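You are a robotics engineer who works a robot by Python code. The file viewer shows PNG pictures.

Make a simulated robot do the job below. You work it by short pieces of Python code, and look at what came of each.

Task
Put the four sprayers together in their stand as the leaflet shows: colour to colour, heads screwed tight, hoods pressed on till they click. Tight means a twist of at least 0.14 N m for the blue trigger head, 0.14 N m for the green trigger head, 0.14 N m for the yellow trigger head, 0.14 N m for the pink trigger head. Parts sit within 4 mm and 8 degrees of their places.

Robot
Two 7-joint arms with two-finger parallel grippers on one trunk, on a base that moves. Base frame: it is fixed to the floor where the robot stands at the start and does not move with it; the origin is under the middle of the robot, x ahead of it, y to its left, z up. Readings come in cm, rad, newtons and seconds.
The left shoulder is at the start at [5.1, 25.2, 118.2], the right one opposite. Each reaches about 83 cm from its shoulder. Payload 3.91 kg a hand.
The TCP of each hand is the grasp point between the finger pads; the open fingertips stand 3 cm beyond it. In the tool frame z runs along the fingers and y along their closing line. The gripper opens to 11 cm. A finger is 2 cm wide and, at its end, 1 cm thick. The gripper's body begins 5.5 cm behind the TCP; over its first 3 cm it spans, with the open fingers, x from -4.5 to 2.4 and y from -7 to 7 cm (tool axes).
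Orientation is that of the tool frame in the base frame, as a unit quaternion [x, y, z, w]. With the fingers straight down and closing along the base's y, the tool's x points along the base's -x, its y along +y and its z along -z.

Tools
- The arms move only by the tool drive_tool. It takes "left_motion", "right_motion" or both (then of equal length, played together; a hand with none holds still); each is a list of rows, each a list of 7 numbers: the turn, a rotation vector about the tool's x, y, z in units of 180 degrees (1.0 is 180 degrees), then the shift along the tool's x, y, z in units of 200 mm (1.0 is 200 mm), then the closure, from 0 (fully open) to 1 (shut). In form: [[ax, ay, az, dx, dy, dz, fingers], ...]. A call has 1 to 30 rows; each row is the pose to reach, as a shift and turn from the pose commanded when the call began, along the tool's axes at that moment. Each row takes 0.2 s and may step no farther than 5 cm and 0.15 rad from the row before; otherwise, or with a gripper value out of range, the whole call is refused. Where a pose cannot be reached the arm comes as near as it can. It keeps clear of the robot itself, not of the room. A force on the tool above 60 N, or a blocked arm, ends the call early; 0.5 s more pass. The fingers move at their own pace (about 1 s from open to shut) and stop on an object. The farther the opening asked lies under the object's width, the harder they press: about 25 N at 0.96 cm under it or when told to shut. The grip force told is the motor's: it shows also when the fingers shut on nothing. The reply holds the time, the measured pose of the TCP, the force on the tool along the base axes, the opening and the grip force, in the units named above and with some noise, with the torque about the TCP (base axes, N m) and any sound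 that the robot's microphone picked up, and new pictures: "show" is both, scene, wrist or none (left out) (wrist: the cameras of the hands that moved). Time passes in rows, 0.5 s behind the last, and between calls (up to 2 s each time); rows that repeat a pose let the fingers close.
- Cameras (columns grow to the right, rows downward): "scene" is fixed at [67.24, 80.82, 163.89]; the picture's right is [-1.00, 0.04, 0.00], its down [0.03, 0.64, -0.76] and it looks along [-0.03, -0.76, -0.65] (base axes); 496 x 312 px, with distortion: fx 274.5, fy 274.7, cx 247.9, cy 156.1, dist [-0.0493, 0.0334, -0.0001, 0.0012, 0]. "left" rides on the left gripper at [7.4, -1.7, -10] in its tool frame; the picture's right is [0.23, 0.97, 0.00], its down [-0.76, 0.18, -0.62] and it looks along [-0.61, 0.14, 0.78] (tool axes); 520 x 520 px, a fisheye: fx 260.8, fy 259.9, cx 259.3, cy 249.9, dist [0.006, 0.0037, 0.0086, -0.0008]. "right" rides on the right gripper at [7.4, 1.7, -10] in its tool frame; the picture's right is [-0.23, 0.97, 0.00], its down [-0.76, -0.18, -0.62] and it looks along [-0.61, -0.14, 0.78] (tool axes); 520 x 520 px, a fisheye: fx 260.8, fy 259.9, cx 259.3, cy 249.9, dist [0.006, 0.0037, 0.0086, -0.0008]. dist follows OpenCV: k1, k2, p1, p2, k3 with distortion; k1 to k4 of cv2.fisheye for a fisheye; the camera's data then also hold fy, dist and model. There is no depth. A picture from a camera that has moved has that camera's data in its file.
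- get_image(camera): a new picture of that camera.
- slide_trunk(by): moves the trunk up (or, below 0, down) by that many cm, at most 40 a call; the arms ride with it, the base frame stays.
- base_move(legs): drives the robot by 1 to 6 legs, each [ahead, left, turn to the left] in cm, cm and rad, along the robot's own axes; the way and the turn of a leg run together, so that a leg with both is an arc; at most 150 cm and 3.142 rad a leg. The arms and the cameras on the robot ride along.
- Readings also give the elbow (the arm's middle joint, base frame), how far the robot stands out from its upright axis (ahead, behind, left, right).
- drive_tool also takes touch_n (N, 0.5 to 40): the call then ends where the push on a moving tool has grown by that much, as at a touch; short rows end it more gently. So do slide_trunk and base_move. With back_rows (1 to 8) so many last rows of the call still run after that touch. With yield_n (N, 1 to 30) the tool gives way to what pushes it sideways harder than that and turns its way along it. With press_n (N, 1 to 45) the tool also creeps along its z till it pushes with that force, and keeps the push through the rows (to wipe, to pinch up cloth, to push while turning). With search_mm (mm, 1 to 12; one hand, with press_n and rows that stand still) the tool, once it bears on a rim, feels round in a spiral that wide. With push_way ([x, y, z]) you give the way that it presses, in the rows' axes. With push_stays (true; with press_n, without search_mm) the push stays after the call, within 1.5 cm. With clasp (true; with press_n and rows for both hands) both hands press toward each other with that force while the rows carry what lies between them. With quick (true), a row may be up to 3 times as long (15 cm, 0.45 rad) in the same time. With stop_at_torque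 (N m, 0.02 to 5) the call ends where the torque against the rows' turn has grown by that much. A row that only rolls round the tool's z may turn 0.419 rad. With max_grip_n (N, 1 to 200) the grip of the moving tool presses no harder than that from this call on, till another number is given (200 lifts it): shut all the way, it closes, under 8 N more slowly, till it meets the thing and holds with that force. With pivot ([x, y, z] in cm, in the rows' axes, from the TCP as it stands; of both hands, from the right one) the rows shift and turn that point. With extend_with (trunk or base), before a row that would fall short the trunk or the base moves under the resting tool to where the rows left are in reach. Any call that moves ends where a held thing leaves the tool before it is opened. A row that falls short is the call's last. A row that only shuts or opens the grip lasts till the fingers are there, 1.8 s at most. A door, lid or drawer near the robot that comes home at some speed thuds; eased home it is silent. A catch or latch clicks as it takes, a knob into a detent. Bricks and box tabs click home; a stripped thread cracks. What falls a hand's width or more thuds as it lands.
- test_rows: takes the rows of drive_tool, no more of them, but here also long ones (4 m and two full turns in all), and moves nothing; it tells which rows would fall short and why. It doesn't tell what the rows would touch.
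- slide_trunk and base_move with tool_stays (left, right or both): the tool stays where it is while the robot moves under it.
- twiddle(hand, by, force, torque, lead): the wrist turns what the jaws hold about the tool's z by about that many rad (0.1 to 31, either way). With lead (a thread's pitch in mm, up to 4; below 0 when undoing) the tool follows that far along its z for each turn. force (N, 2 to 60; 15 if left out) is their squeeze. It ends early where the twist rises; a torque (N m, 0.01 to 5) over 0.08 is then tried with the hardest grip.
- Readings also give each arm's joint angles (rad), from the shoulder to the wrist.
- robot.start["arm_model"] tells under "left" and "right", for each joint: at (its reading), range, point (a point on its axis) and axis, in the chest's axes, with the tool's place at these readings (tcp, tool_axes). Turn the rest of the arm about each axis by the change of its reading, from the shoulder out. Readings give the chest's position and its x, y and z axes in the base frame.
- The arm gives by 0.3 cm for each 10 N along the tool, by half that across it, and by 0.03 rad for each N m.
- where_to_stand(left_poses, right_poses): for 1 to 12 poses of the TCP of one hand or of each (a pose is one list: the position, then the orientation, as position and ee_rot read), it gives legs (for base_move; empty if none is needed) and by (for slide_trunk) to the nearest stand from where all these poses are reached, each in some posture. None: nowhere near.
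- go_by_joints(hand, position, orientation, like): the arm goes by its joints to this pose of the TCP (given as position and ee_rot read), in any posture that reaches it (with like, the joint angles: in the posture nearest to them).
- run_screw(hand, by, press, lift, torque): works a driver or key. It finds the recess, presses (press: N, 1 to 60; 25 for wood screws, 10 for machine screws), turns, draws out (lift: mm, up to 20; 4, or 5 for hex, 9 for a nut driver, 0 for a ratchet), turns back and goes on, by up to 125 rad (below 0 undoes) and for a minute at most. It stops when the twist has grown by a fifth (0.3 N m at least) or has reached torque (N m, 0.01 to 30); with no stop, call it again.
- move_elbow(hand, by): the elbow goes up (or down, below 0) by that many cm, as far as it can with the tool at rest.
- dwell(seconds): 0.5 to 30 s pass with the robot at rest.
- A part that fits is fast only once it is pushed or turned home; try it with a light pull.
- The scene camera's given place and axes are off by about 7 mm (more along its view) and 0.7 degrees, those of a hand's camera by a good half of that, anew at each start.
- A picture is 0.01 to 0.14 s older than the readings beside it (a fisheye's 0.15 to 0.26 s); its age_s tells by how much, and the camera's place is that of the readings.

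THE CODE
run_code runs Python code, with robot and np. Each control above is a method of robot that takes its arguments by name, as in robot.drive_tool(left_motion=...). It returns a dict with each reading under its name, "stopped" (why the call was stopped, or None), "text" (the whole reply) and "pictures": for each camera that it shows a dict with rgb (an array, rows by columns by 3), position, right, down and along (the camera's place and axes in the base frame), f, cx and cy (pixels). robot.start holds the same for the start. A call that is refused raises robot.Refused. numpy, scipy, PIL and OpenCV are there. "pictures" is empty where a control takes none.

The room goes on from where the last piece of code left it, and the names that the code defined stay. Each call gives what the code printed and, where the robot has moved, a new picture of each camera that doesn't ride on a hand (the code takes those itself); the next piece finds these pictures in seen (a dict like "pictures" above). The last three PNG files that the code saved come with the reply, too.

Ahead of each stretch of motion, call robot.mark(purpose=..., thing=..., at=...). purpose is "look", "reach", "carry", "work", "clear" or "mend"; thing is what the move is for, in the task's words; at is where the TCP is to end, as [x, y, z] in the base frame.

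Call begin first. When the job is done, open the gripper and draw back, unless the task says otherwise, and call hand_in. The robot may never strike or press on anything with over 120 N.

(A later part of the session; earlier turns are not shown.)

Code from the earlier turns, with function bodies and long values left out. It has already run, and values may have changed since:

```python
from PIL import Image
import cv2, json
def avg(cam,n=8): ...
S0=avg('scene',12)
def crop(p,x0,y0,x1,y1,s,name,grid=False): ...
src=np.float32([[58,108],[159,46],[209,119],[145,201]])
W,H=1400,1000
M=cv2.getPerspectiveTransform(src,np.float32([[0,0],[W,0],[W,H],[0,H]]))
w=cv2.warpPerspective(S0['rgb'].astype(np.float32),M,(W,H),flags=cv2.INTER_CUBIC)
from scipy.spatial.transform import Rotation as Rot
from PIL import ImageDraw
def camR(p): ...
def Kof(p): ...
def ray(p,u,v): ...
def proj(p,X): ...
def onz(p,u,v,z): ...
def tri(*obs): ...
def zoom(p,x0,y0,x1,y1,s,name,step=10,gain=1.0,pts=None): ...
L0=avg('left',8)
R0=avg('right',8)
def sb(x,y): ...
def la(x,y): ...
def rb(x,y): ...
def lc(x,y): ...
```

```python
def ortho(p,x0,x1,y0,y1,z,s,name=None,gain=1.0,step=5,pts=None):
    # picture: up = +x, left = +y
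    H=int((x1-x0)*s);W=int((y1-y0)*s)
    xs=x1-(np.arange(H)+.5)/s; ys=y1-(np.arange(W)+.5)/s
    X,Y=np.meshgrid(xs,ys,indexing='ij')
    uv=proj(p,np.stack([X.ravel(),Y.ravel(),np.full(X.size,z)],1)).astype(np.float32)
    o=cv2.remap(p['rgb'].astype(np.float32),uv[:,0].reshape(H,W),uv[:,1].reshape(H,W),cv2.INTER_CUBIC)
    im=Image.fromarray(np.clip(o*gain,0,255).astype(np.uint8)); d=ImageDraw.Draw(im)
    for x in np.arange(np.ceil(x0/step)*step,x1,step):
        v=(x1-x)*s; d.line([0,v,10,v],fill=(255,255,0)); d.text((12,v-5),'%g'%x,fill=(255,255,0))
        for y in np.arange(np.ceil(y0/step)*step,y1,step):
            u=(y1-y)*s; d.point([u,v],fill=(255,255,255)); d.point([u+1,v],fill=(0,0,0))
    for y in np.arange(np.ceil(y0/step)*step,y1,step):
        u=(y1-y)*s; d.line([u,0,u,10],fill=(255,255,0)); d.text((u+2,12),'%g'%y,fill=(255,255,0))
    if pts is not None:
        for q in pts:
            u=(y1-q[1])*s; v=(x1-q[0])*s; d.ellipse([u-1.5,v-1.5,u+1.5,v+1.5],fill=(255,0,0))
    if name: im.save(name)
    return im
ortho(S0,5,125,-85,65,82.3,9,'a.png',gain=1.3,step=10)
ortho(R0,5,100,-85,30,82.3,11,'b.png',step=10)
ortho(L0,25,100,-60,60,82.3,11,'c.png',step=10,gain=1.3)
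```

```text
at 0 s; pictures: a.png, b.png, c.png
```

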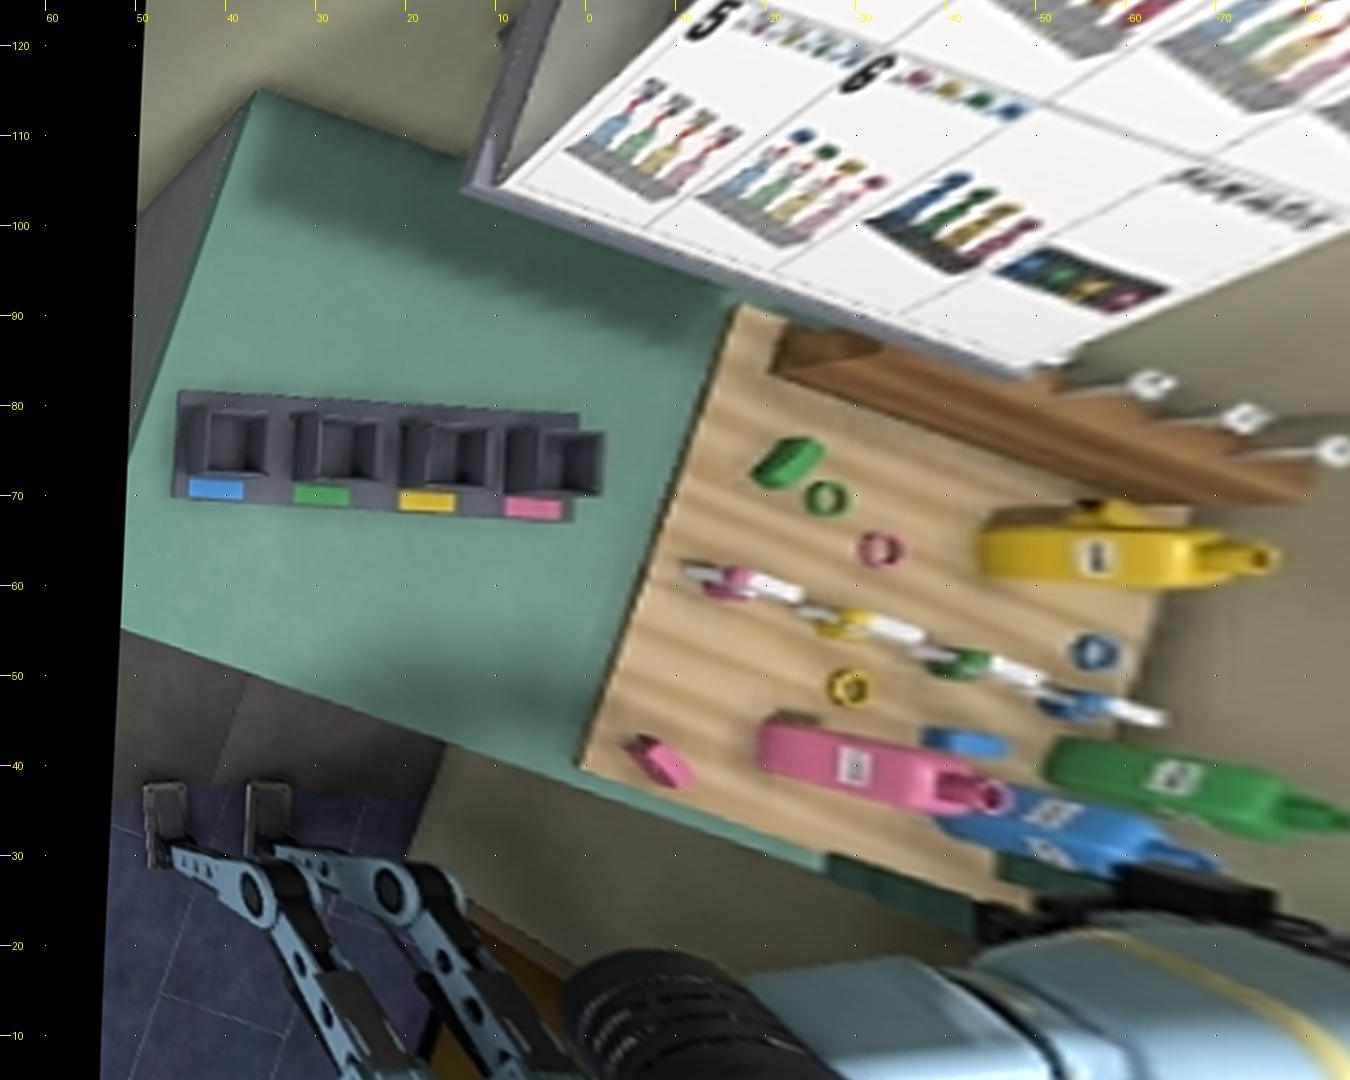

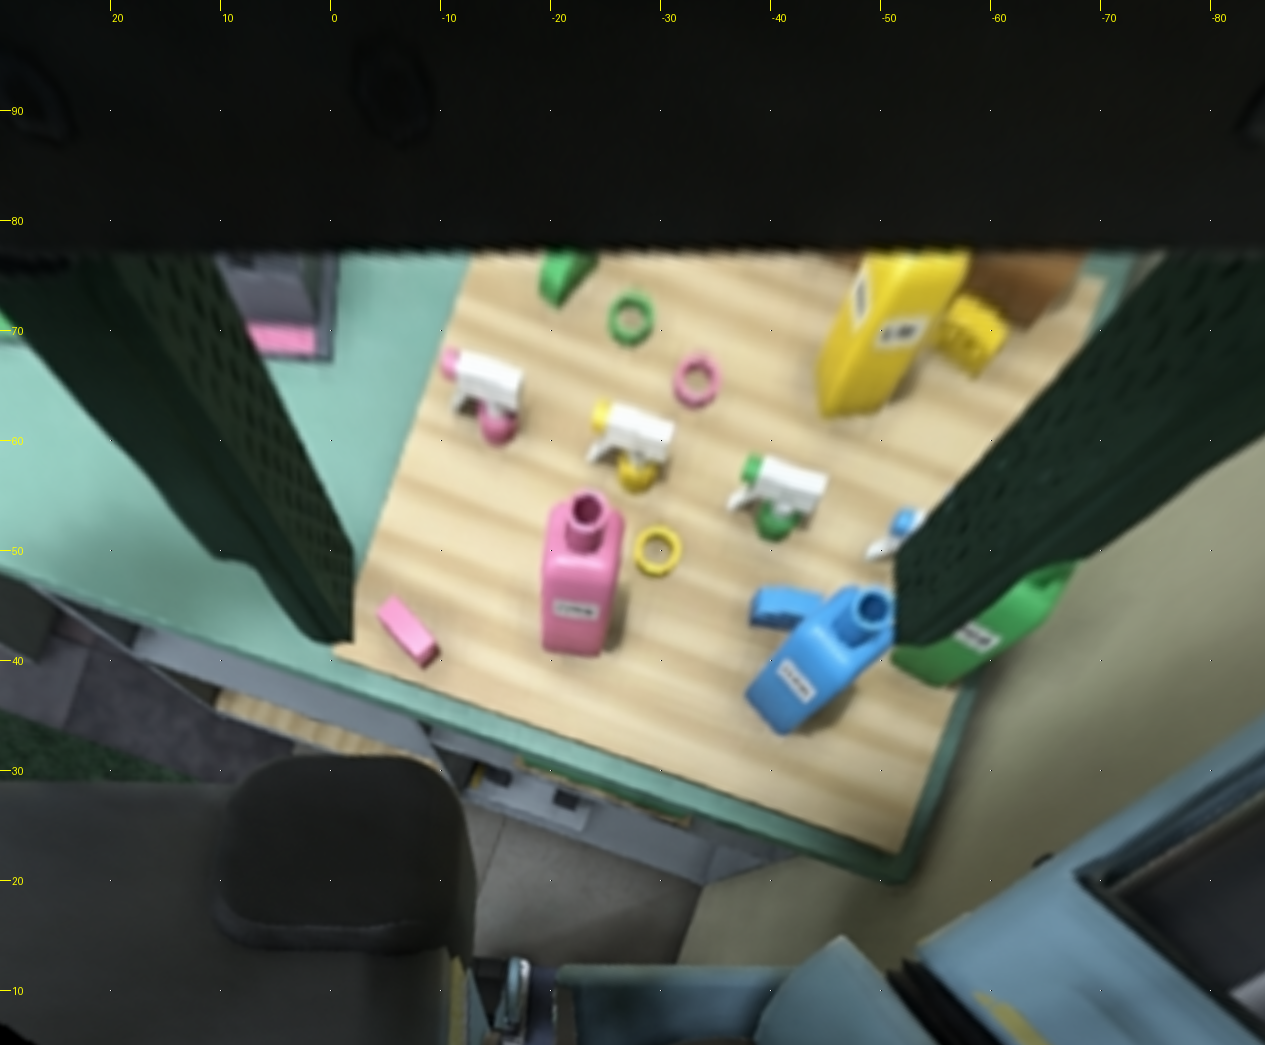

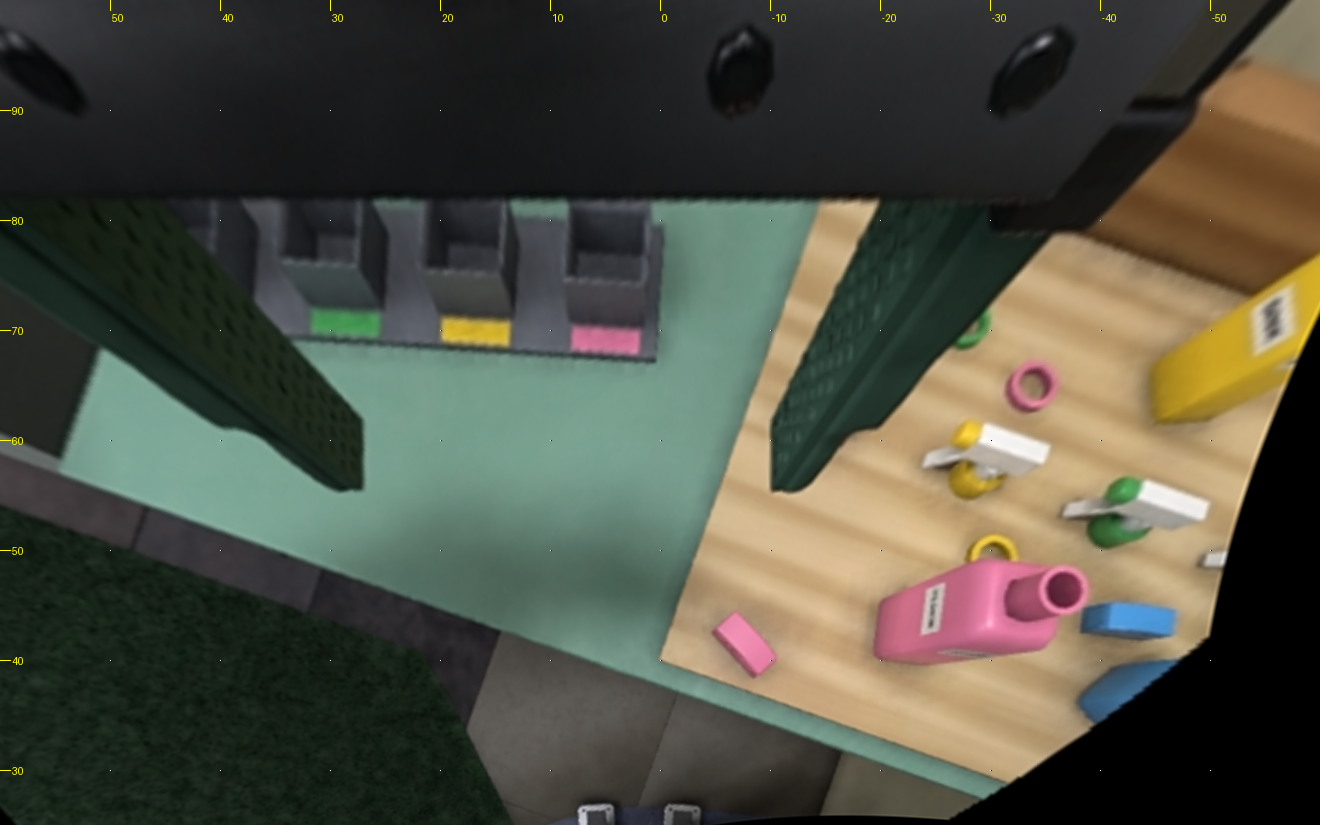

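```python
TA=np.radians(-19); U=np.array([np.cos(TA),np.sin(TA),0]); Wv=np.array([-np.sin(TA),np.cos(TA),0])
def uw(X): X=np.array(X,float); return np.array([X[:2]@U[:2],X[:2]@Wv[:2]]+list(X[2:])).round(1)
for px in [(307,209.5),(350,216)]: print('floor wall',onz(S0,*px,0).round(1),uw(onz(S0,*px,0)))
for px in [(195.5,81),(195,115)]: print('R floor wall',uw(onz(R0,*px,0)))
for px in [(92,267),(288,311),(317,141)]: print('table',uw(onz(S0,*px,81.5)))
# rack
for px in [(203.7,150),(194,148.5)]: print('rack foot',uw(onz(S0,*px,82.3)))
def onu(p,u,v,uu):
    d=ray(p,u,v); return p['position']+d*(uu-p['position']@U)/(d@U)
def onw(p,u,v,ww):
    d=ray(p,u,v); return p['position']+d*(ww-p['position']@Wv)/(d@Wv)
print('rack top',uw(onw(S0,201.3,135.5,uw(onz(S0,203.7,150,82.3))[1])))
for uu in [88,89,90]:
    print(uu,[uw(onu(S0,*px,uu)) for px in [(225,89),(218.7,97),(211.7,105.3),(204.5,115)]])
for uu in [96,97,98,100]:
    print('shelf back',uu,uw(onu(S0,81.5,191.5,uu)))
for z in [95,100,105,110]:
    print('shelf z',z,[uw(onz(S0,*px,z)) for px in [(81.5,191.5),(145,206),(209.5,118.5)]])
print('wall corner',[uw(onu(S0,*px,97)) for px in [(219,95),(213,5)]])
def Qdown(yaw,tilt=0):
    # yaw: way the hand's -x (front) points; tilt: fingers lean toward the front
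    return Rot.from_euler('z',yaw)*Rot.from_euler('y',-tilt)*Rot.from_quat([0,1,0,0])
def pose(x,y,z,yaw,tilt=0): return [x,y,z]+list(Qdown(yaw,tilt).as_quat())
for nm,ps in [('all',[pose(76,41,102,0.6),pose(41,-54,95,-0.6),pose(68,-58,85,-.6)]),('stand',[pose(76,41,102,0.3),pose(74,5,102,0)]),('far',[pose(41,-54,95,-0.6),pose(68,-58,85,-.6),pose(74,-58,97,-.6)])]:
    r=robot.where_to_stand(right_poses=ps); print(nm,r)
```

```text
floor wall [ 16.9 -48.7   0. ] [ 31.8 -40.6   0. ]
floor wall [-13.7 -41.1   0. ] [  0.4 -43.4   0. ]
R floor wall [ 25.3 -44.3   0. ]
R floor wall [ 43.7 -44.    0. ]
table [97.1 71.3 81.5]
table [35.  66.2 81.5]
table [ 35.2 -16.2  81.5]
rack foot [86.   7.3 82.3]
rack foot [90.9  7.6 82.3]
rack top [86.3  7.3 90.7]
88 [array([ 88. , -29.5,  95.9]), array([ 88. , -20. ,  95.9]), array([ 88. , -10.6,  96.2]), array([88. , -1.7, 95.9])]
89 [array([ 89. , -32. ,  94.5]), array([ 89. , -22.4,  94.5]), array([ 89. , -12.7,  94.8]), array([89. , -3.7, 94.6])]
90 [array([ 90. , -34.5,  93.2]), array([ 90. , -24.7,  93.2]), array([ 90. , -14.9,  93.5]), array([90. , -5.6, 93.2])]
shelf back 96 [ 96.   62.6 108. ]
shelf back 97 [ 97.   62.  107.1]
shelf back 98 [ 98.   61.4 106.1]
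shelf back 100 [100.   60.1 104.2]
shelf z 95 [array([109.7,  54.2,  95. ]), array([85.1, 53.4, 95. ]), array([85.2, -0.8, 95. ])]
shelf z 100 [array([104.4,  57.4, 100. ]), array([ 81.7,  56.7, 100. ]), array([ 81.7,   6.4, 100. ])]
shelf z 105 [array([ 99.2,  60.6, 105. ]), array([ 78.2,  59.9, 105. ]), array([ 78.2,  13.6, 105. ])]
shelf z 110 [array([ 93.9,  63.8, 110. ]), array([ 74.7,  63.2, 110. ]), array([ 74.8,  20.8, 110. ])]
wall corner [array([ 97. , -41.7,  84.8]), array([ 97. , -42.3, 134.2])]
all {'stopped': None, 'text': 'legs: None\nby: None', 'legs': None, 'by': None, 'pictures': {}}
stand {'stopped': None, 'text': 'legs: [[22.5, 37.5, 0.0], [0.0, 0.0, 0.262]]\nby: 0.0', 'legs': [[22.5, 37.5, 0.0], [0.0, 0.0, 0.262]], 'by': 0.0, 'pictures': {}}
far {'stopped': None, 'text': 'legs: [[7.5, -15.0, 0.0], [0.0, 0.0, 0.524]]\nby: 0.0', 'legs': [[7.5, -15.0, 0.0], [0.0, 0.0, 0.524]], 'by': 0.0, 'pictures': {}}
at 0 s; pictures: scene
```

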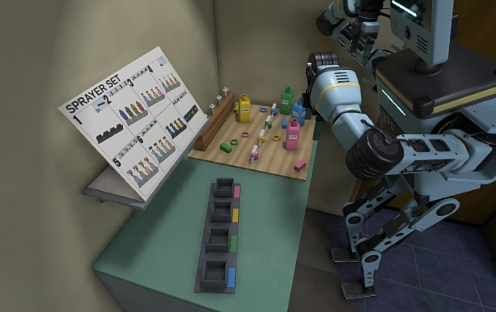

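```python
AM=robot.start['arm_model']
def fk_chest(hand,q,full=False):
    m=AM[hand]; R=np.eye(3); t=np.zeros(3); pts=[];axs=[]
    for i in range(7):
        a=np.array(m['axis'][i]); a=a/np.linalg.norm(a); p=np.array(m['point'][i])
        pts.append(R@p+t); axs.append(R@a)
        Ri=Rot.from_rotvec(a*(q[i]-m['at'][i])).as_matrix()
        t=R@(p-Ri@p)+t; R=R@Ri
    P=R@np.array(m['tcp'])+t; T=R@np.array(m['tool_axes']).T
    return (P,T,np.array(pts),np.array(axs)) if full else (P,T)
def chest_at(x,y,h):
    Rz=Rot.from_euler('z',h).as_matrix()
    return np.array([x,y,0])+Rz@np.array([3.02,0,118.83]), Rz@np.array(robot.start['chest axes']).T
def ik(hand,ch,P,Rt,q0,iters=80,wmid=0.0):
    c,C=ch; Pc=C.T@(np.array(P,float)-c); Tc=C.T@Rt.as_matrix(); q=np.array(q0,float); rg=np.array(AM[hand]['range'])
    for it in range(iters):
        p,T,pts,axs=fk_chest(hand,q,True)
        e=np.r_[Pc-p,20*Rot.from_matrix(Tc@T.T).as_rotvec()]
        if np.linalg.norm(e)<0.02: break
        J=np.r_[np.cross(axs,p-pts).T,20*axs.T]
        dq=J.T@np.linalg.solve(J@J.T+4*np.eye(6),e)
        lim=((q<=rg[:,0]+.031)&(dq<0))|((q>=rg[:,1]-.031)&(dq>0))
        if lim.any():
            J[:,lim]=0; dq=J.T@np.linalg.solve(J@J.T+4*np.eye(6),e)
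        dq*=min(1,0.3/np.abs(dq).max()); q=np.clip(q+dq,rg[:,0]+.03,rg[:,1]-.03)
    return q,np.linalg.norm(e),c+pts@C.T
q0R=np.array(robot.start['right_joint angles']); q0L=np.array(robot.start['left_joint angles'])
ch=chest_at(0.19,0,0); P,T=fk_chest('right',q0R); print(ch[0]+ch[1]@P)
print('toes',onz(L0,243,13,2).round(1),onz(L0,296,25,2).round(1), onz(S0,331,255,2).round(1), onz(S0,343,291,2).round(1))
def xy(u,w): return (U*u+Wv*w)[:2]
d=np.radians
tg={'gB':((41,-54,93.5),-119,25),'bB':((36,-40.7,93.5),-50,0),'pB':((42.4,-22,93.5),0,0),'yB':((64.5,-46.5,93.5),-10,0),'bR':((52.5,-56.5,85.5),-109,5),
 'tube4':((*xy(88.5,-30.5),98),-60,0),'yH':((68,-58,86),-35,0),'bHead':((47.7,-52.5,89.5),-109,0),'pH':((41.2,-7.5,86),40,0),
 'bP':((76.2,40.5,95),0,0),'bPtop':((76.2,40.5,116),30,0),'pP':((74,5.2,104),0,0)}
for (u,w,h) in [(19,30,30),(20,28,40),(22,26,45),(20,26,55)]:
    x,y=xy(u,w); ch=chest_at(x,y,d(h)+TA); print('stand',u,w,h,(round(x,1),round(y,1)),'shoulder',uw(ch[0]+ch[1]@np.array([2,-25.2,0])))
    for k,(P,yaw,tilt) in tg.items():
        q,e,pts=ik('right',ch,P,Qdown(d(yaw),d(tilt)),[1.5,0.8,-0.8,1.2,-0.5,1.4,-1])
        print('  ',k,q.round(2),round(e,1),'elbow',uw(pts[3]),'dist',np.linalg.norm(pts[5]-pts[1]).round(1))
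```

```text
[ 21.75586685 -20.38171447 128.71397132]
toes [  9.5 -10.4   2. ] [ 9.5 12.4  2. ] [ 9.7 -9.6  2. ] [ 8.9 13.4  2. ]
stand 19 30 30 (np.float64(27.7), np.float64(22.2)) shoulder [ 35.8  10.6 118.1]
   gB [ 1.3   2.3  -1.77  1.71 -1.7   0.9  -1.3 ] 0.0 elbow [ 35.2 -20.7 129.8] dist 46.6
   bB [ 1.13  2.54 -1.89  2.01 -1.07  0.63 -2.97] 0.3 elbow [ 30.8 -16.9 136.4] dist 39.4
   pB [ 1.41  2.53 -1.76  2.48 -1.55  0.93 -2.97] 4.2 elbow [ 27.3 -19.  131. ] dist 26.5
   yB [ 1.59  1.91 -1.53  1.57 -1.57  1.25 -2.97] 3.8 elbow [ 45.4 -21.3 121.1] dist 49.6
   bR [ 1.18  1.87 -1.78  1.13 -0.93  0.84 -2.02] 0.0 elbow [ 47.5 -20.4 122.5] dist 57.2
   tube4 [ 1.99  1.29 -1.84  0.22 -1.34  1.46 -2.97] 1.9 elbow [ 61.8 -10.3 117.6] dist 64.3
   yH [ 2.47  1.64 -2.54  0.89 -1.43  1.1  -2.97] 4.5 elbow [ 53.1 -17.9 115.7] dist 60.4
   bHead [ 1.26  2.1  -1.79  1.4  -0.97  0.88 -2.02] 0.0 elbow [ 40.9 -21.2 126.8] dist 52.8
   pH [ 0.59  1.83 -1.46  2.48 -2.22  0.52 -2.79] 9.7 elbow [ 51.6 -18.3 123.6] dist 26.5
   bP [ 1.83 -0.1  -1.51  1.12 -1.72  1.58 -1.74] 0.0 elbow [ 60.9  32.3 114.1] dist 57.5
   bPtop [ 2.17 -0.17 -1.31  0.94 -1.53  1.88 -2.33] 0.0 elbow [ 58.8  33.7 125.6] dist 59.8
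   pP [ 1.68  0.93 -1.08  2.08 -1.58  1.89 -1.84] 0.0 elbow [ 67.1  -0.3 113.5] dist 37.6
stand 20 28 40 (np.float64(28.0), np.float64(20.0)) shoulder [ 39.9  11.8 118.1]
   gB [ 1.4   2.52 -1.97  1.74 -1.72  0.84 -1.35] 0.0 elbow [ 36.7 -19.  130.5] dist 45.9
   bB [ 0.95  2.54 -2.15  2.08 -1.    0.33 -2.97] 3.2 elbow [ 41.8 -14.1 139.1] dist 37.7
   pB [ 0.8   2.54 -1.97  2.48 -1.27  0.22 -2.97] 7.8 elbow [ 44.5 -12.  141. ] dist 26.5
   yB [ 1.83  2.19 -1.73  1.67 -1.65  1.3  -2.97] 3.9 elbow [ 47.4 -20.1 124.6] dist 47.5
   bR [ 1.4   2.08 -2.12  1.21 -0.85  0.76 -2.1 ] 0.0 elbow [ 49.6 -19.6 124.1] dist 56.0
   tube4 [ 1.33  1.57 -1.05  0.33 -1.47  1.53 -2.97] 0.2 elbow [ 63.6 -11.7 117.8] dist 64.1
   yH [ 2.36  1.96 -2.17  0.97 -1.69  1.25 -2.97] 4.1 elbow [ 55.1 -17.8 115.7] dist 59.6
   bHead [ 1.41  2.32 -2.03  1.45 -0.94  0.84 -2.09] 0.0 elbow [ 42.6 -20.1 127.7] dist 51.9
   pH [ 1.34  2.09 -2.54  2.48 -2.83  0.3  -2.59] 10.4 elbow [ 48.6 -19.8 124.7] dist 26.5
   bP [ 1.81  0.1  -1.49  1.29 -1.73  1.6  -1.59] 0.0 elbow [ 65.4  32.9 113.6] dist 54.8
   bPtop [ 2.13  0.03 -1.28  1.14 -1.53  1.91 -2.16] 0.0 elbow [ 63.7  34.4 124.7] dist 57.2
   pP [ 1.6   1.14 -0.99  2.23 -1.53  1.86 -1.72] 0.0 elbow [ 70.8  -0.4 114.1] dist 33.5
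stand 22 26 45 (np.float64(29.3), np.float64(17.4)) shoulder [ 43.3  11.6 118.1]
   gB [ 1.16  2.53 -2.16  1.8  -1.58  0.51 -1.31] 0.0 elbow [ 44.5 -16.9 135.4] dist 44.5
   bB [ 0.9   2.54 -2.35  2.15 -1.03  0.12 -2.97] 4.2 elbow [ 47.5 -13.4 139.8] dist 35.7
   pB [ 0.89  2.54 -2.19  2.48 -1.41  0.19 -2.97] 8.1 elbow [ 45.  -16.2 136.5] dist 26.5
   yB [ 1.84  2.37 -1.76  1.77 -1.66  1.29 -2.97] 3.7 elbow [ 48.3 -20.4 126.1] dist 45.4
   bR [ 1.47  2.24 -2.21  1.32 -0.9   0.71 -2.08] 0.0 elbow [ 50.4 -20.2 125.3] dist 54.2
   tube4 [ 1.46  1.89 -1.57  0.75 -1.12  1.38 -2.83] 0.0 elbow [ 61.6 -16.1 121.7] dist 61.8
   yH [ 1.96  2.05 -2.07  1.06 -1.41  1.11 -2.97] 3.4 elbow [ 53.9 -19.5 112.3] dist 58.2
   bHead [ 1.45  2.48 -2.12  1.53 -0.97  0.8  -2.1 ] 0.0 elbow [ 43.4 -20.1 128.6] dist 50.4
   pH [ 1.25  2.06 -2.54  2.48 -2.83  0.23 -2.51] 11.5 elbow [ 55.8 -18.5 125.4] dist 26.5
   bP [ 1.81  0.15 -1.49  1.34 -1.72  1.6  -1.51] 0.0 elbow [ 68.   33.6 113.6] dist 53.9
   bPtop [ 2.12  0.08 -1.28  1.19 -1.52  1.92 -2.07] 0.0 elbow [ 66.2  35.  124.5] dist 56.4
   pP [ 1.59  1.21 -0.97  2.33 -1.49  1.84 -1.59] 0.0 elbow [ 7.440e+01 -1.000e-01  1.146e+02] dist 30.8
stand 20 26 55 (np.float64(27.4), np.float64(18.1)) shoulder [ 43.4  15.5 118.1]
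   gB [ 1.15  2.51 -2.45  1.64 -1.11  0.33 -1.67] 0.0 elbow [ 49.7 -12.6 135. ] dist 48.1
   bB [ 0.97  2.54 -2.54  2.08 -0.99  0.06 -2.97] 6.1 elbow [ 50.5  -9.8 138.6] dist 37.8
   pB [ 0.74  2.54 -2.5   2.48 -1.87 -0.24 -2.97] 2.2 elbow [ 53.6  -5.5 142. ] dist 26.5
   yB [ 1.89  2.54 -1.78  1.72 -1.74  1.3  -2.97] 5.3 elbow [ 47.  -16.6 126.6] dist 46.1
   bR [ 1.67  2.39 -2.36  1.11 -0.87  0.82 -2.22] 0.0 elbow [ 50.4 -16.9 122.4] dist 57.6
   tube4 [ 1.99  1.98 -1.62  0.46 -1.57  1.53 -2.97] 0.6 elbow [ 63.5 -11.2 117.6] dist 63.7
   yH [ 1.97  2.25 -2.07  0.99 -1.46  1.09 -2.97] 5.3 elbow [ 53.7 -15.8 112.5] dist 59.0
   bHead [ 1.43  2.5  -2.37  1.34 -0.59  0.77 -2.4 ] 0.0 elbow [ 47.9 -15.8 128.8] dist 53.9
   pH [ 1.15  2.18 -2.54  2.48 -2.83  0.15 -2.45] 10.3 elbow [ 58.5 -12.1 129.1] dist 26.5
   bP [ 1.77  0.43 -1.43  1.54 -1.74  1.63 -1.42] 0.0 elbow [ 70.4  34.5 112.7] dist 50.2
   bPtop [ 2.17  0.38 -1.38  1.4  -1.41  1.87 -1.97] 0.0 elbow [ 69.1  35.6 125.5] dist 52.8
   pP [ 1.47  1.58 -0.9   2.41 -1.43  1.7  -1.67] 0.0 elbow [ 72.3  -1.3 118.7] dist 28.7
at 0 s; pictures: none, as the robot has not moved
```

```python
ST={}
def upd(r):
    for k,v in r.items():
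        if k not in('pictures','text'): ST[k]=v
    return r
upd(robot.start)
def brief(r,hand='right'):
    print('t',r.get('time'),'stop',r['stopped'],'|',hand,np.round(r[hand+'_position'],2),'F',r[hand+'_wrist_force'],'T',r[hand+'_wrist_torque'],'w',r[hand+'_width'],'g',r[hand+'_grip_force'])
    known=('time','left_','right_','trunk travel','robot x','stands out','chest')
    for l in r['text'].split('\n'):
        if not l.startswith(known): print('   >>',l)
print(xy(10,32.5))
robot.mark(purpose='reach',thing='blue bottle',at=[43.0,8.0,128.9])
r=upd(robot.base_move(legs=[[20.5,27.0,0.052]])); print(r['text'])
L1=avg('left',6); R1=avg('right',6); S1=avg('scene',4)
zoom(L1,0,0,520,340,2.7,'a.png',step=20,gain=1.3); zoom(R1,0,0,520,340,2.7,'b.png',step=20)
```

```text
[20.03615078 27.47367216]
time: 3.2
left_position: [62.41, 34.96, 114.43]
left_ee_rot: [-0.027, 1.0, 0.0, 0.0]
left_wrist_force: [-0.6, 0.5, 0.2]
left_wrist_torque: [-0.02, 0.03, 0.04]
left_width: 11.01
left_grip_force: 0.1
left_joint angles: [2.098, 0.328, -1.278, 1.745, 1.772, -1.876, 1.47]
left_elbow: [55.05, 63.39, 123.55]
right_position: [42.57, 8.85, 128.73]
right_ee_rot: [-0.026, 1.0, 0.0, 0.001]
right_wrist_force: [-0.4, 0.1, 0.4]
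right_wrist_torque: [0.02, -0.02, -0.02]
right_width: 11.0
right_grip_force: 0.0
right_joint angles: [2.484, 0.778, -0.951, 2.204, -0.581, 2.009, -1.346]
right_elbow: [48.46, -17.12, 132.3]
trunk travel left (down, up): [-44.1, 7.4]
robot x, y, heading: [19.87, 28.07, 0.056]
stands out: [47.8, 28.0, 39.7, 54.6]
chest position: [22.96, 28.31, 118.89]
chest axes: [[0.926, 0.0484, -0.3745], [-0.052, 0.9986, 0.0005], [0.374, 0.019, 0.9272]]
at 3 s; pictures: scene, a.png, b.png
```

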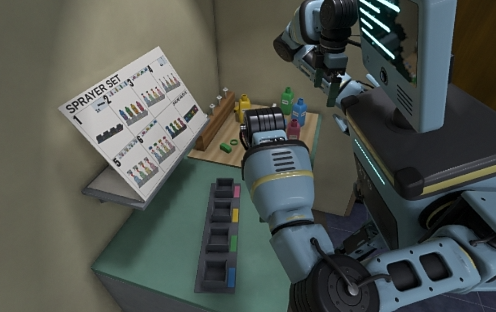

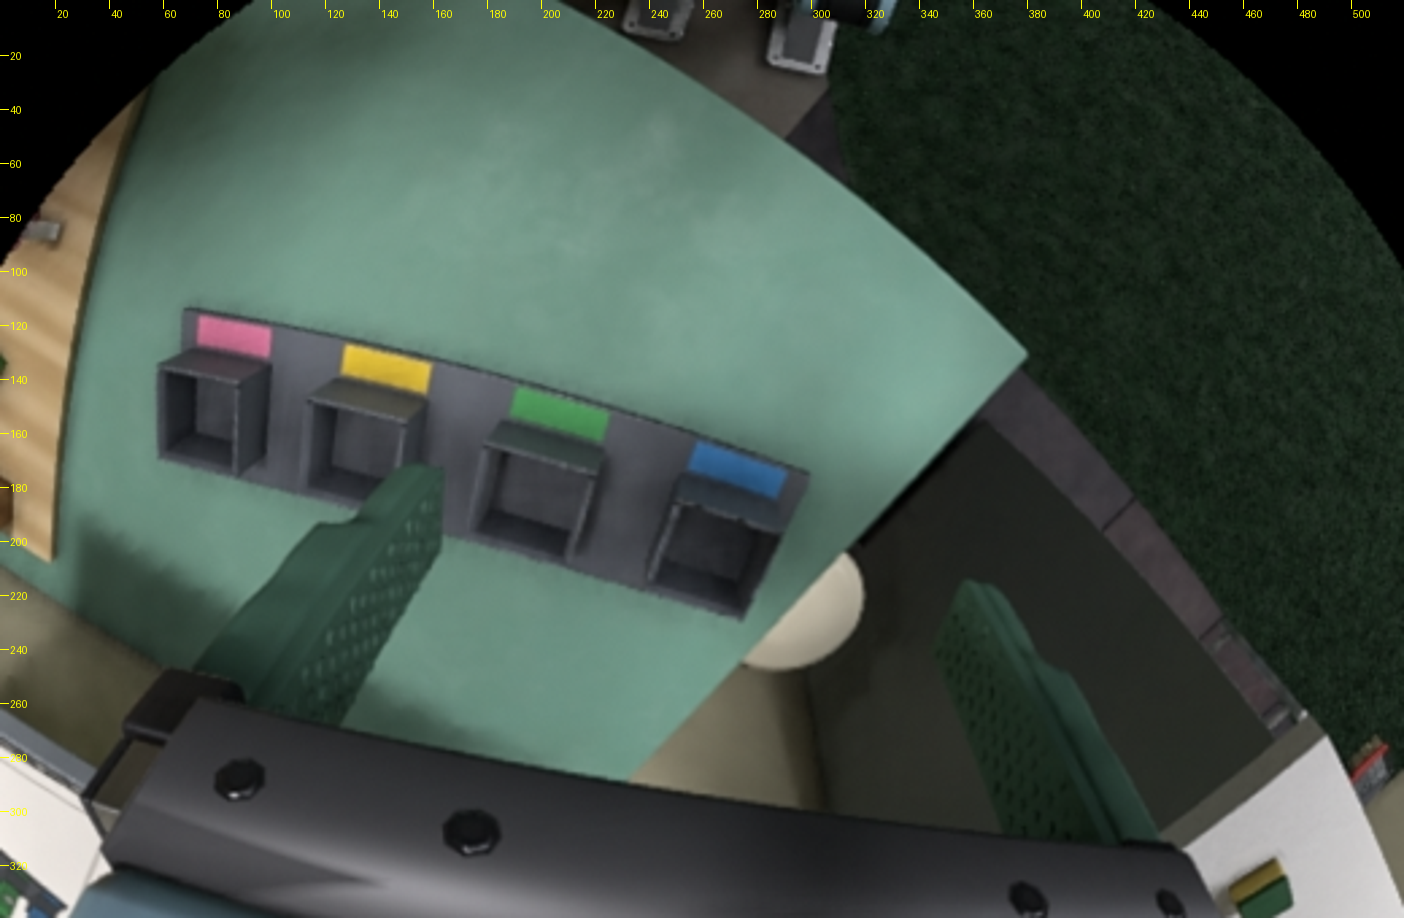

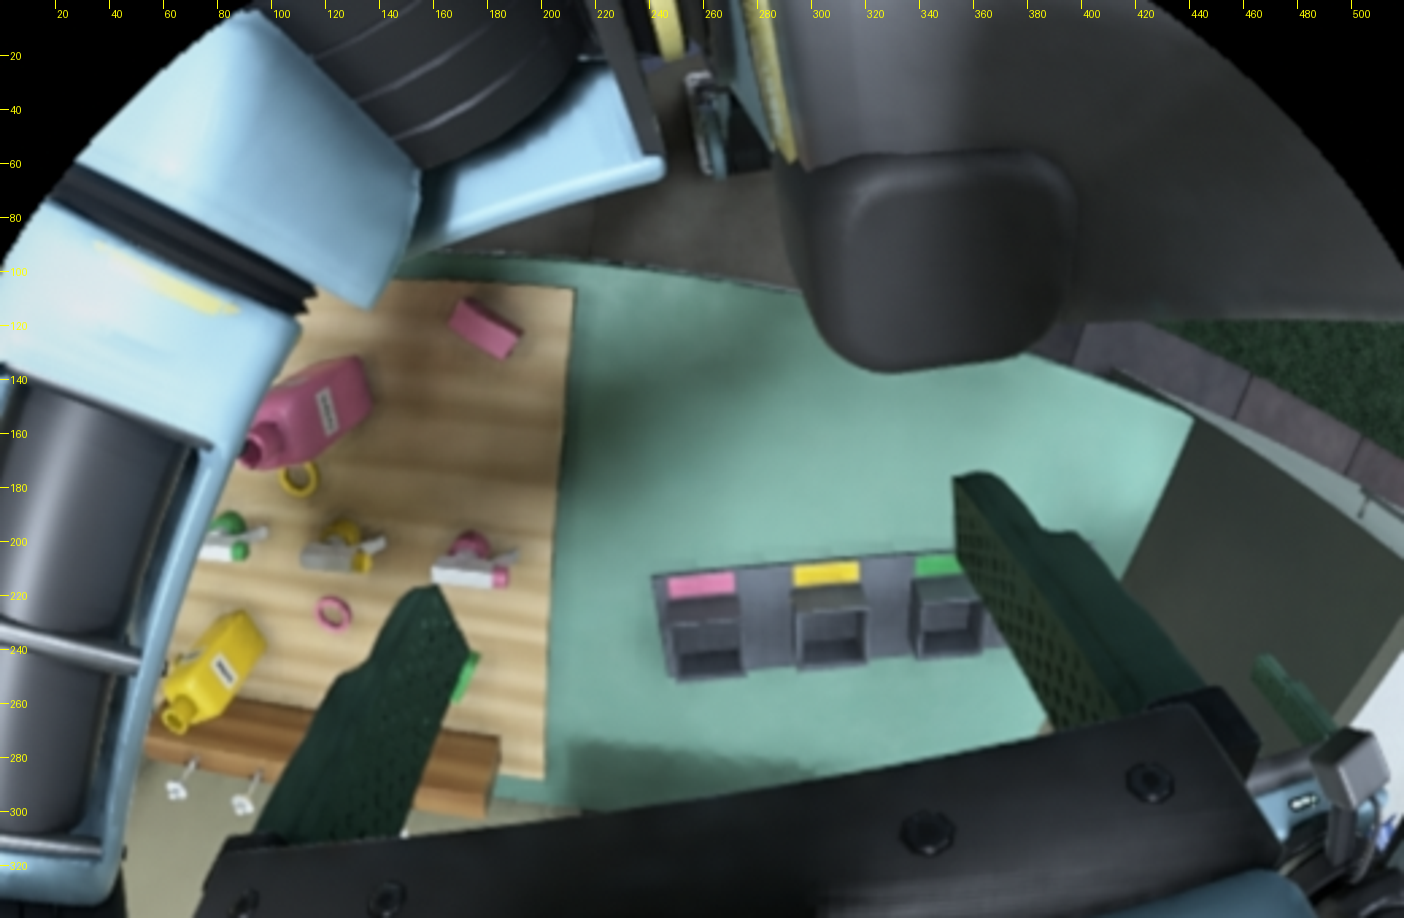

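```python
def l1(x,y): return (L1,x/2.7-.5,y/2.7-.5)
def r1(x,y): return (R1,x/2.7-.5,y/2.7-.5)
print('pink tag',tri(l1(234,336),r1(702,585),lc(303,192)))
print('yel tag',tri(l1(386,368),r1(827,573),lc(678,280)))
print('green tag',tri(l1(560,414),lc(1012,360)))
print('pink rim corner',tri(l1(159,366),r1(671,626),lc(165,303)))
print('pink rim corner2',tri(l1(237,383),r1(739,621),lc(392,348)))
print('yel mouth',tri(r1(176,717),sb(579,184)))
print('tubes',tri(r1(177,792),(S0,218.7,97)),tri(r1(243,805),(S0,211.7,105.3)))
print('shelf',tri(l1(85,795),(S0,209.5,118.5)))
ortho(L1,66,84,-3,48,86.0,26,'a.png',gain=1.8,step=2)
ortho(R1,66,84,-3,48,86.0,26,'b.png',gain=1.5,step=2)
ortho(L0,66,84,-3,48,86.0,26,'c.png',gain=1.8,step=2)
```

```text
pink tag (array([68.38,  4.66, 82.88]), [0.28, 0.45, 0.3])
yel tag (array([69.09, 16.25, 82.9 ]), [0.28, 0.42, 0.26])
green tag (array([69.76, 28.04, 83.12]), [0.17, 0.17])
pink rim corner (array([69.56,  1.49, 87.21]), [0.3, 0.29, 0.25])
pink rim corner2 (array([70.05,  7.73, 87.09]), [0.29, 0.52, 0.33])
yel mouth (array([ 63.74, -47.73,  96.89]), [0.22, 0.22])
tubes (array([ 78.19, -63.77,  89.96]), [2.38, 2.38]) (array([ 81.77, -54.39,  89.68]), [2.16, 2.16])
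shelf (array([ 75.27,  14.  , 116.69]), [4.31, 4.31])
at 3 s; pictures: a.png, b.png, c.png
```

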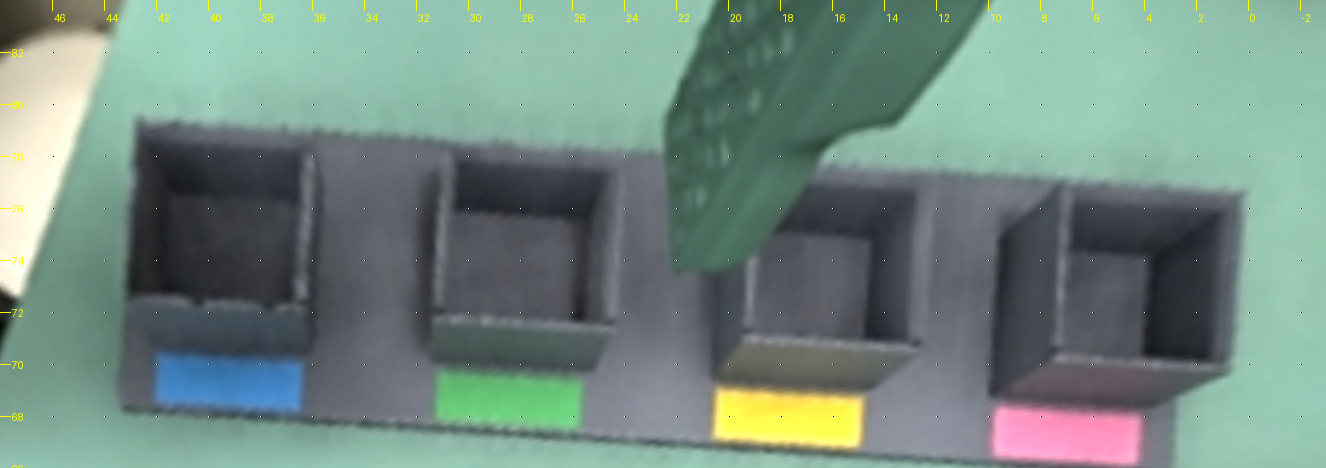

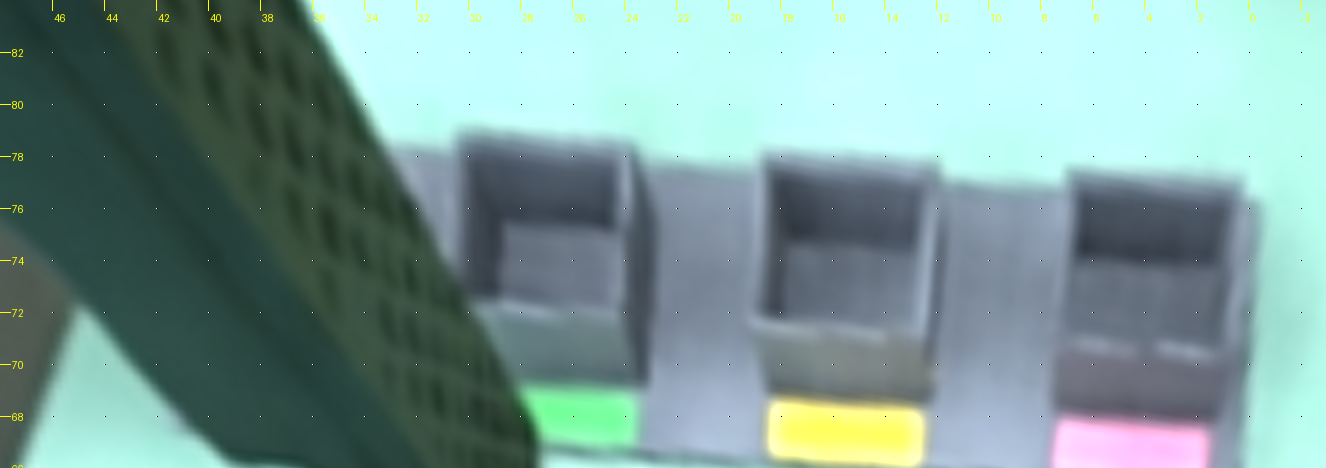

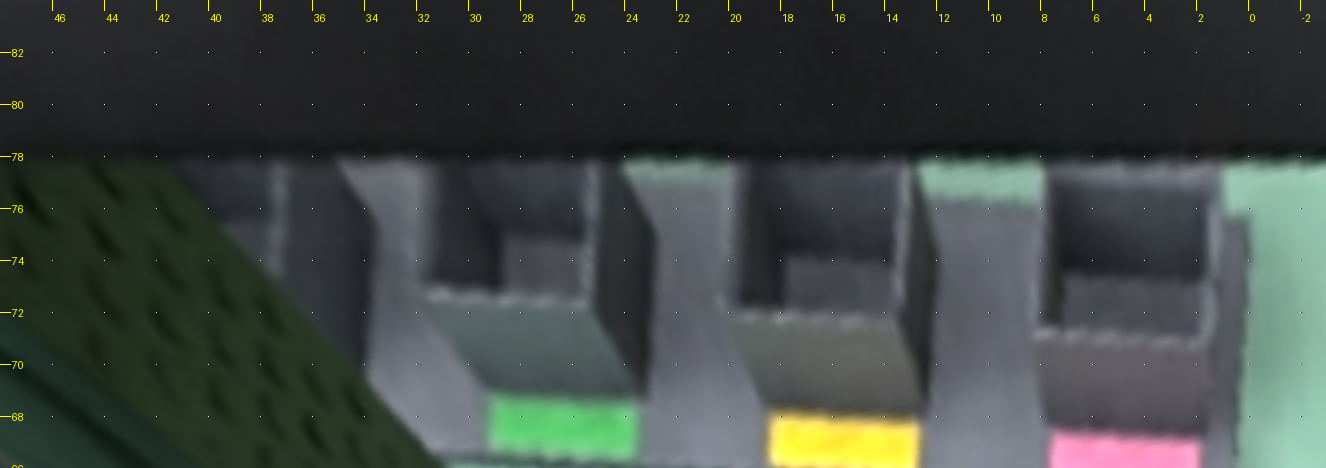

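```python
from scipy.interpolate import PchipInterpolator, CubicSpline
CL={'left':0.0,'right':0.0}
def cur(h): return np.array(ST[h+'_position'],float),Rot.from_quat(ST[h+'_ee_rot'])
def yt(R):
    M=R.as_matrix(); y=M[:,1]; yaw=np.arctan2(y[1],y[0])-np.pi/2; yaw=(yaw+np.pi)%(2*np.pi)-np.pi
    f=np.array([np.cos(yaw),np.sin(yaw),0]); return np.degrees(yaw),np.degrees(np.arctan2(M[:,2]@f,-M[2,2]))
def Q(yaw,tilt=0): return Qdown(np.radians(yaw),np.radians(tilt))
def cw(w): return float(np.clip(1-w/11,0,1))
def dense(P0,R0,c0,wps,blend=3.0):
    # wps: list of (pos,Rot,closure or None); rounded corners
    Ps=[np.array(P0,float)];Rs=[R0];cs=[c0]
    for w in wps:
        Ps.append(np.array(w[0],float)); Rs.append(w[1] if w[1] is not None else Rs[-1]); cs.append(w[2] if len(w)>2 and w[2] is not None else cs[-1])
    PP=[];QQ=[];CC=[]
    for i in range(len(Ps)-1):
        rv=(Rs[i].inv()*Rs[i+1]).as_rotvec(); L=max(np.linalg.norm(Ps[i+1]-Ps[i]),np.linalg.norm(rv)*30,0.05)
        n=int(np.ceil(L/0.1))
        s=np.arange(n)/n
        PP.append(Ps[i]+np.outer(s,Ps[i+1]-Ps[i])); QQ.append((Rs[i]*Rot.from_rotvec(np.outer(s,rv))).as_quat()); CC.append(cs[i]+s*(cs[i+1]-cs[i]))
    PP=np.vstack(PP+[Ps[-1][None]]);QQ=np.vstack(QQ+[Rs[-1].as_quat()[None]]);CC=np.r_[np.concatenate(CC),cs[-1]]
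    for i in range(1,len(QQ)):
        if QQ[i]@QQ[i-1]<0: QQ[i]*=-1
    A=np.c_[PP,QQ]; N=len(A); cs_=np.vstack([np.zeros(7),np.cumsum(A,0)]); i=np.arange(N)
    k=np.minimum(np.minimum(i,N-1-i),int(blend/0.1))
    B=(cs_[i+k+1]-cs_[i-k])/(2*k+1)[:,None]
    return B[:,:3],Rot.from_quat(B[:,3:]),CC
def sample(D,n=None,v=4.2,w=0.14,ease=2.0):
    PP,RR,CC=D
    ds=np.maximum(np.linalg.norm(np.diff(PP,axis=0),axis=1)/v,(RR[:-1].inv()*RR[1:]).magnitude()/w)+1e-6
    s=np.r_[0,np.cumsum(ds)]; need=int(np.ceil(s[-1]+ease))
    n=need if n is None else max(n,need)
    t=(np.arange(n)+.5); vel=np.minimum(1,np.minimum(t,n-t)/max(ease,1e-3)); ss=np.cumsum(vel)/vel.sum()*s[-1]
    idx=np.interp(ss,s,np.arange(len(s))); i0=np.minimum(idx.astype(int),len(s)-2); f=idx-i0
    q=RR.as_quat(); qa=q[i0]; qb=q[i0+1]*np.sign((q[i0+1]*qa).sum(1))[:,None]
    return PP[i0]+f[:,None]*(PP[i0+1]-PP[i0]),Rot.from_quat(qa+f[:,None]*(qb-qa)),CC[i0]+f*(CC[i0+1]-CC[i0])
def torows(P0,R0,S):
    P,R,C=S
    return np.c_[(R0.inv()*R).as_rotvec()/np.pi,R0.inv().apply(P-P0)/20,np.clip(C,0,1)].tolist()
CMD={}
def base_of(h):
    P,R=cur(h)
    if h in CMD and np.linalg.norm(CMD[h][0]-P)<0.9 and (CMD[h][1].inv()*R).magnitude()<0.05: return CMD[h]
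    return P,R
def plan(right=None,left=None,blend=3.0,n=None,**kw):
    D={h:dense(*base_of(h),CL[h],w,blend) for h,w in (('right',right),('left',left)) if w is not None}
    n=max(len(sample(x,n,**kw)[0]) for x in D.values())
    return {h:sample(x,n,**kw) for h,x in D.items()}
def test(pl):
    a={}
    for h,S in pl.items():
        n=len(S[0]); idx=np.unique(np.linspace(0,n-1,min(n,30)).round().astype(int))
        a[h+'_motion']=torows(*base_of(h),(S[0][idx],S[1][idx],S[2][idx]))
    r=robot.test_rows(**a); print(n,'rows:',r['text']); return r
LOG=[]
def run(pl,hold=0,quiet=False,**kw):
    pl={h:(np.vstack([S[0]]+[S[0][-1:]]*hold),Rot.from_quat(np.vstack([S[1].as_quat()]+[S[1].as_quat()[-1:]]*hold)),np.r_[S[2],[S[2][-1]]*hold]) for h,S in pl.items()}
    n=len(next(iter(pl.values()))[0]); parts=int(np.ceil(n/30)); 
    for idx in np.array_split(np.arange(n),parts):
        a={h+'_motion':torows(*base_of(h),(S[0][idx],S[1][idx],S[2][idx])) for h,S in pl.items()}
        r=upd(robot.drive_tool(**a,**kw)); LOG.append(r)
        for h,S in pl.items():
            CL[h]=float(S[2][idx[-1]]); CMD[h]=(S[0][idx[-1]],S[1][int(idx[-1])])
            if r['stopped'] or 'press_n' in kw or 'yield_n' in kw: CMD.pop(h)
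        if r['stopped']: break
    if not quiet:
        for h in pl:
            brief(r,h); print('   yaw,tilt',np.round(yt(cur(h)[1]),1),'q',r[h+'_joint angles'],'elbow',r[h+'_elbow'],'err',(cur(h)[0]-pl[h][0][-1]).round(2))
    return r
pl=plan(right=[([44,-15,122],Q(-70)),([37.5,-39.5,108],Q(-139))],left=[([*xy(60,46),129],Q(-19,52))],blend=8)
test(pl);
```

```text
20 rows: right hand would fall short: row 6, 7, 8, 9, 10, 11, 12, 13, 14, 15, 16, 17, 18, 19, 20 (row 6: joint 1, 6 at its end (1 is at the shoulder); short by 2.5 cm and 0.122 rad; another posture of the arm reaches the last pose; with extend_with the robot looks for a place from which the rows are in reach)
at 3 s; pictures: scene
```

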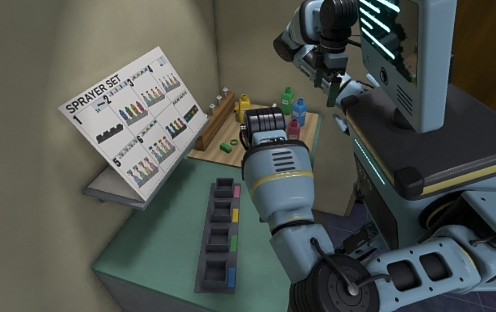

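```python
for via in [[([57,-4,116],Q(-40)),([52,-30,110],Q(-95))],[([60,0,114],Q(-35)),([55,-28,109],Q(-90))]]:
    pl=plan(right=via+[([37.5,-39.5,108],Q(-139))],left=[([*xy(60,46),129],Q(-19,52))],blend=8)
    test(pl);
```

```text
20 rows: every row is in reach
21 rows: every row is in reach
at 3 s; pictures: scene
```

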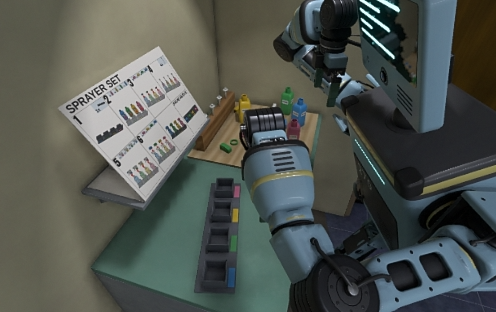

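```python
pl=plan(right=[([57,-4,116],Q(-40)),([52,-30,110],Q(-95)),([37.5,-39.5,108],Q(-139))],left=[([*xy(60,46),129],Q(-19,52))],blend=8)
robot.mark(purpose='reach',thing='blue bottle',at=[37.5,-39.5,108])
r=run(pl)
def shot(cam,n=5):
    p=avg(cam,n)
    if cam!='scene': p['tcp']=cur(cam); p['cam']=cam
    return p
L2=shot('left',8); R2=shot('right')
zoom(L2,0,0,520,340,2.7,'a.png',step=20); zoom(R2,0,0,520,340,2.7,'b.png',step=20)
```

```text
t 7.6 stop None | right [ 37.41 -39.82 108.02] F [-0.3, -0.2, 0.0] T [0.0, -0.03, 0.01] w 11.0 g 0.0
   >> left joints allow a turn about the tool's z of: [4.189, -2.443]
   >> right joints allow a turn about the tool's z of: [4.189, -1.92]
   yaw,tilt [-139.   -0.] q [1.744, 2.227, -1.246, 1.765, -1.41, 1.695, -1.096] elbow [10.23, -25.68, 122.63] err [-0.09 -0.32  0.02]
t 7.6 stop None | left [ 71.77  24.18 129.08] F [-0.1, 0.4, -0.1] T [0.0, 0.01, 0.0] w 11.01 g 0.0
   >> left joints allow a turn about the tool's z of: [4.189, -2.443]
   >> right joints allow a turn about the tool's z of: [4.189, -1.92]
   yaw,tilt [-19.1  52.1] q [2.375, 0.178, -1.342, 1.653, 1.187, -1.44, 1.143] elbow [53.56, 58.3, 132.19] err [0.06 0.22 0.08]
at 8 s; pictures: scene, a.png, b.png
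```

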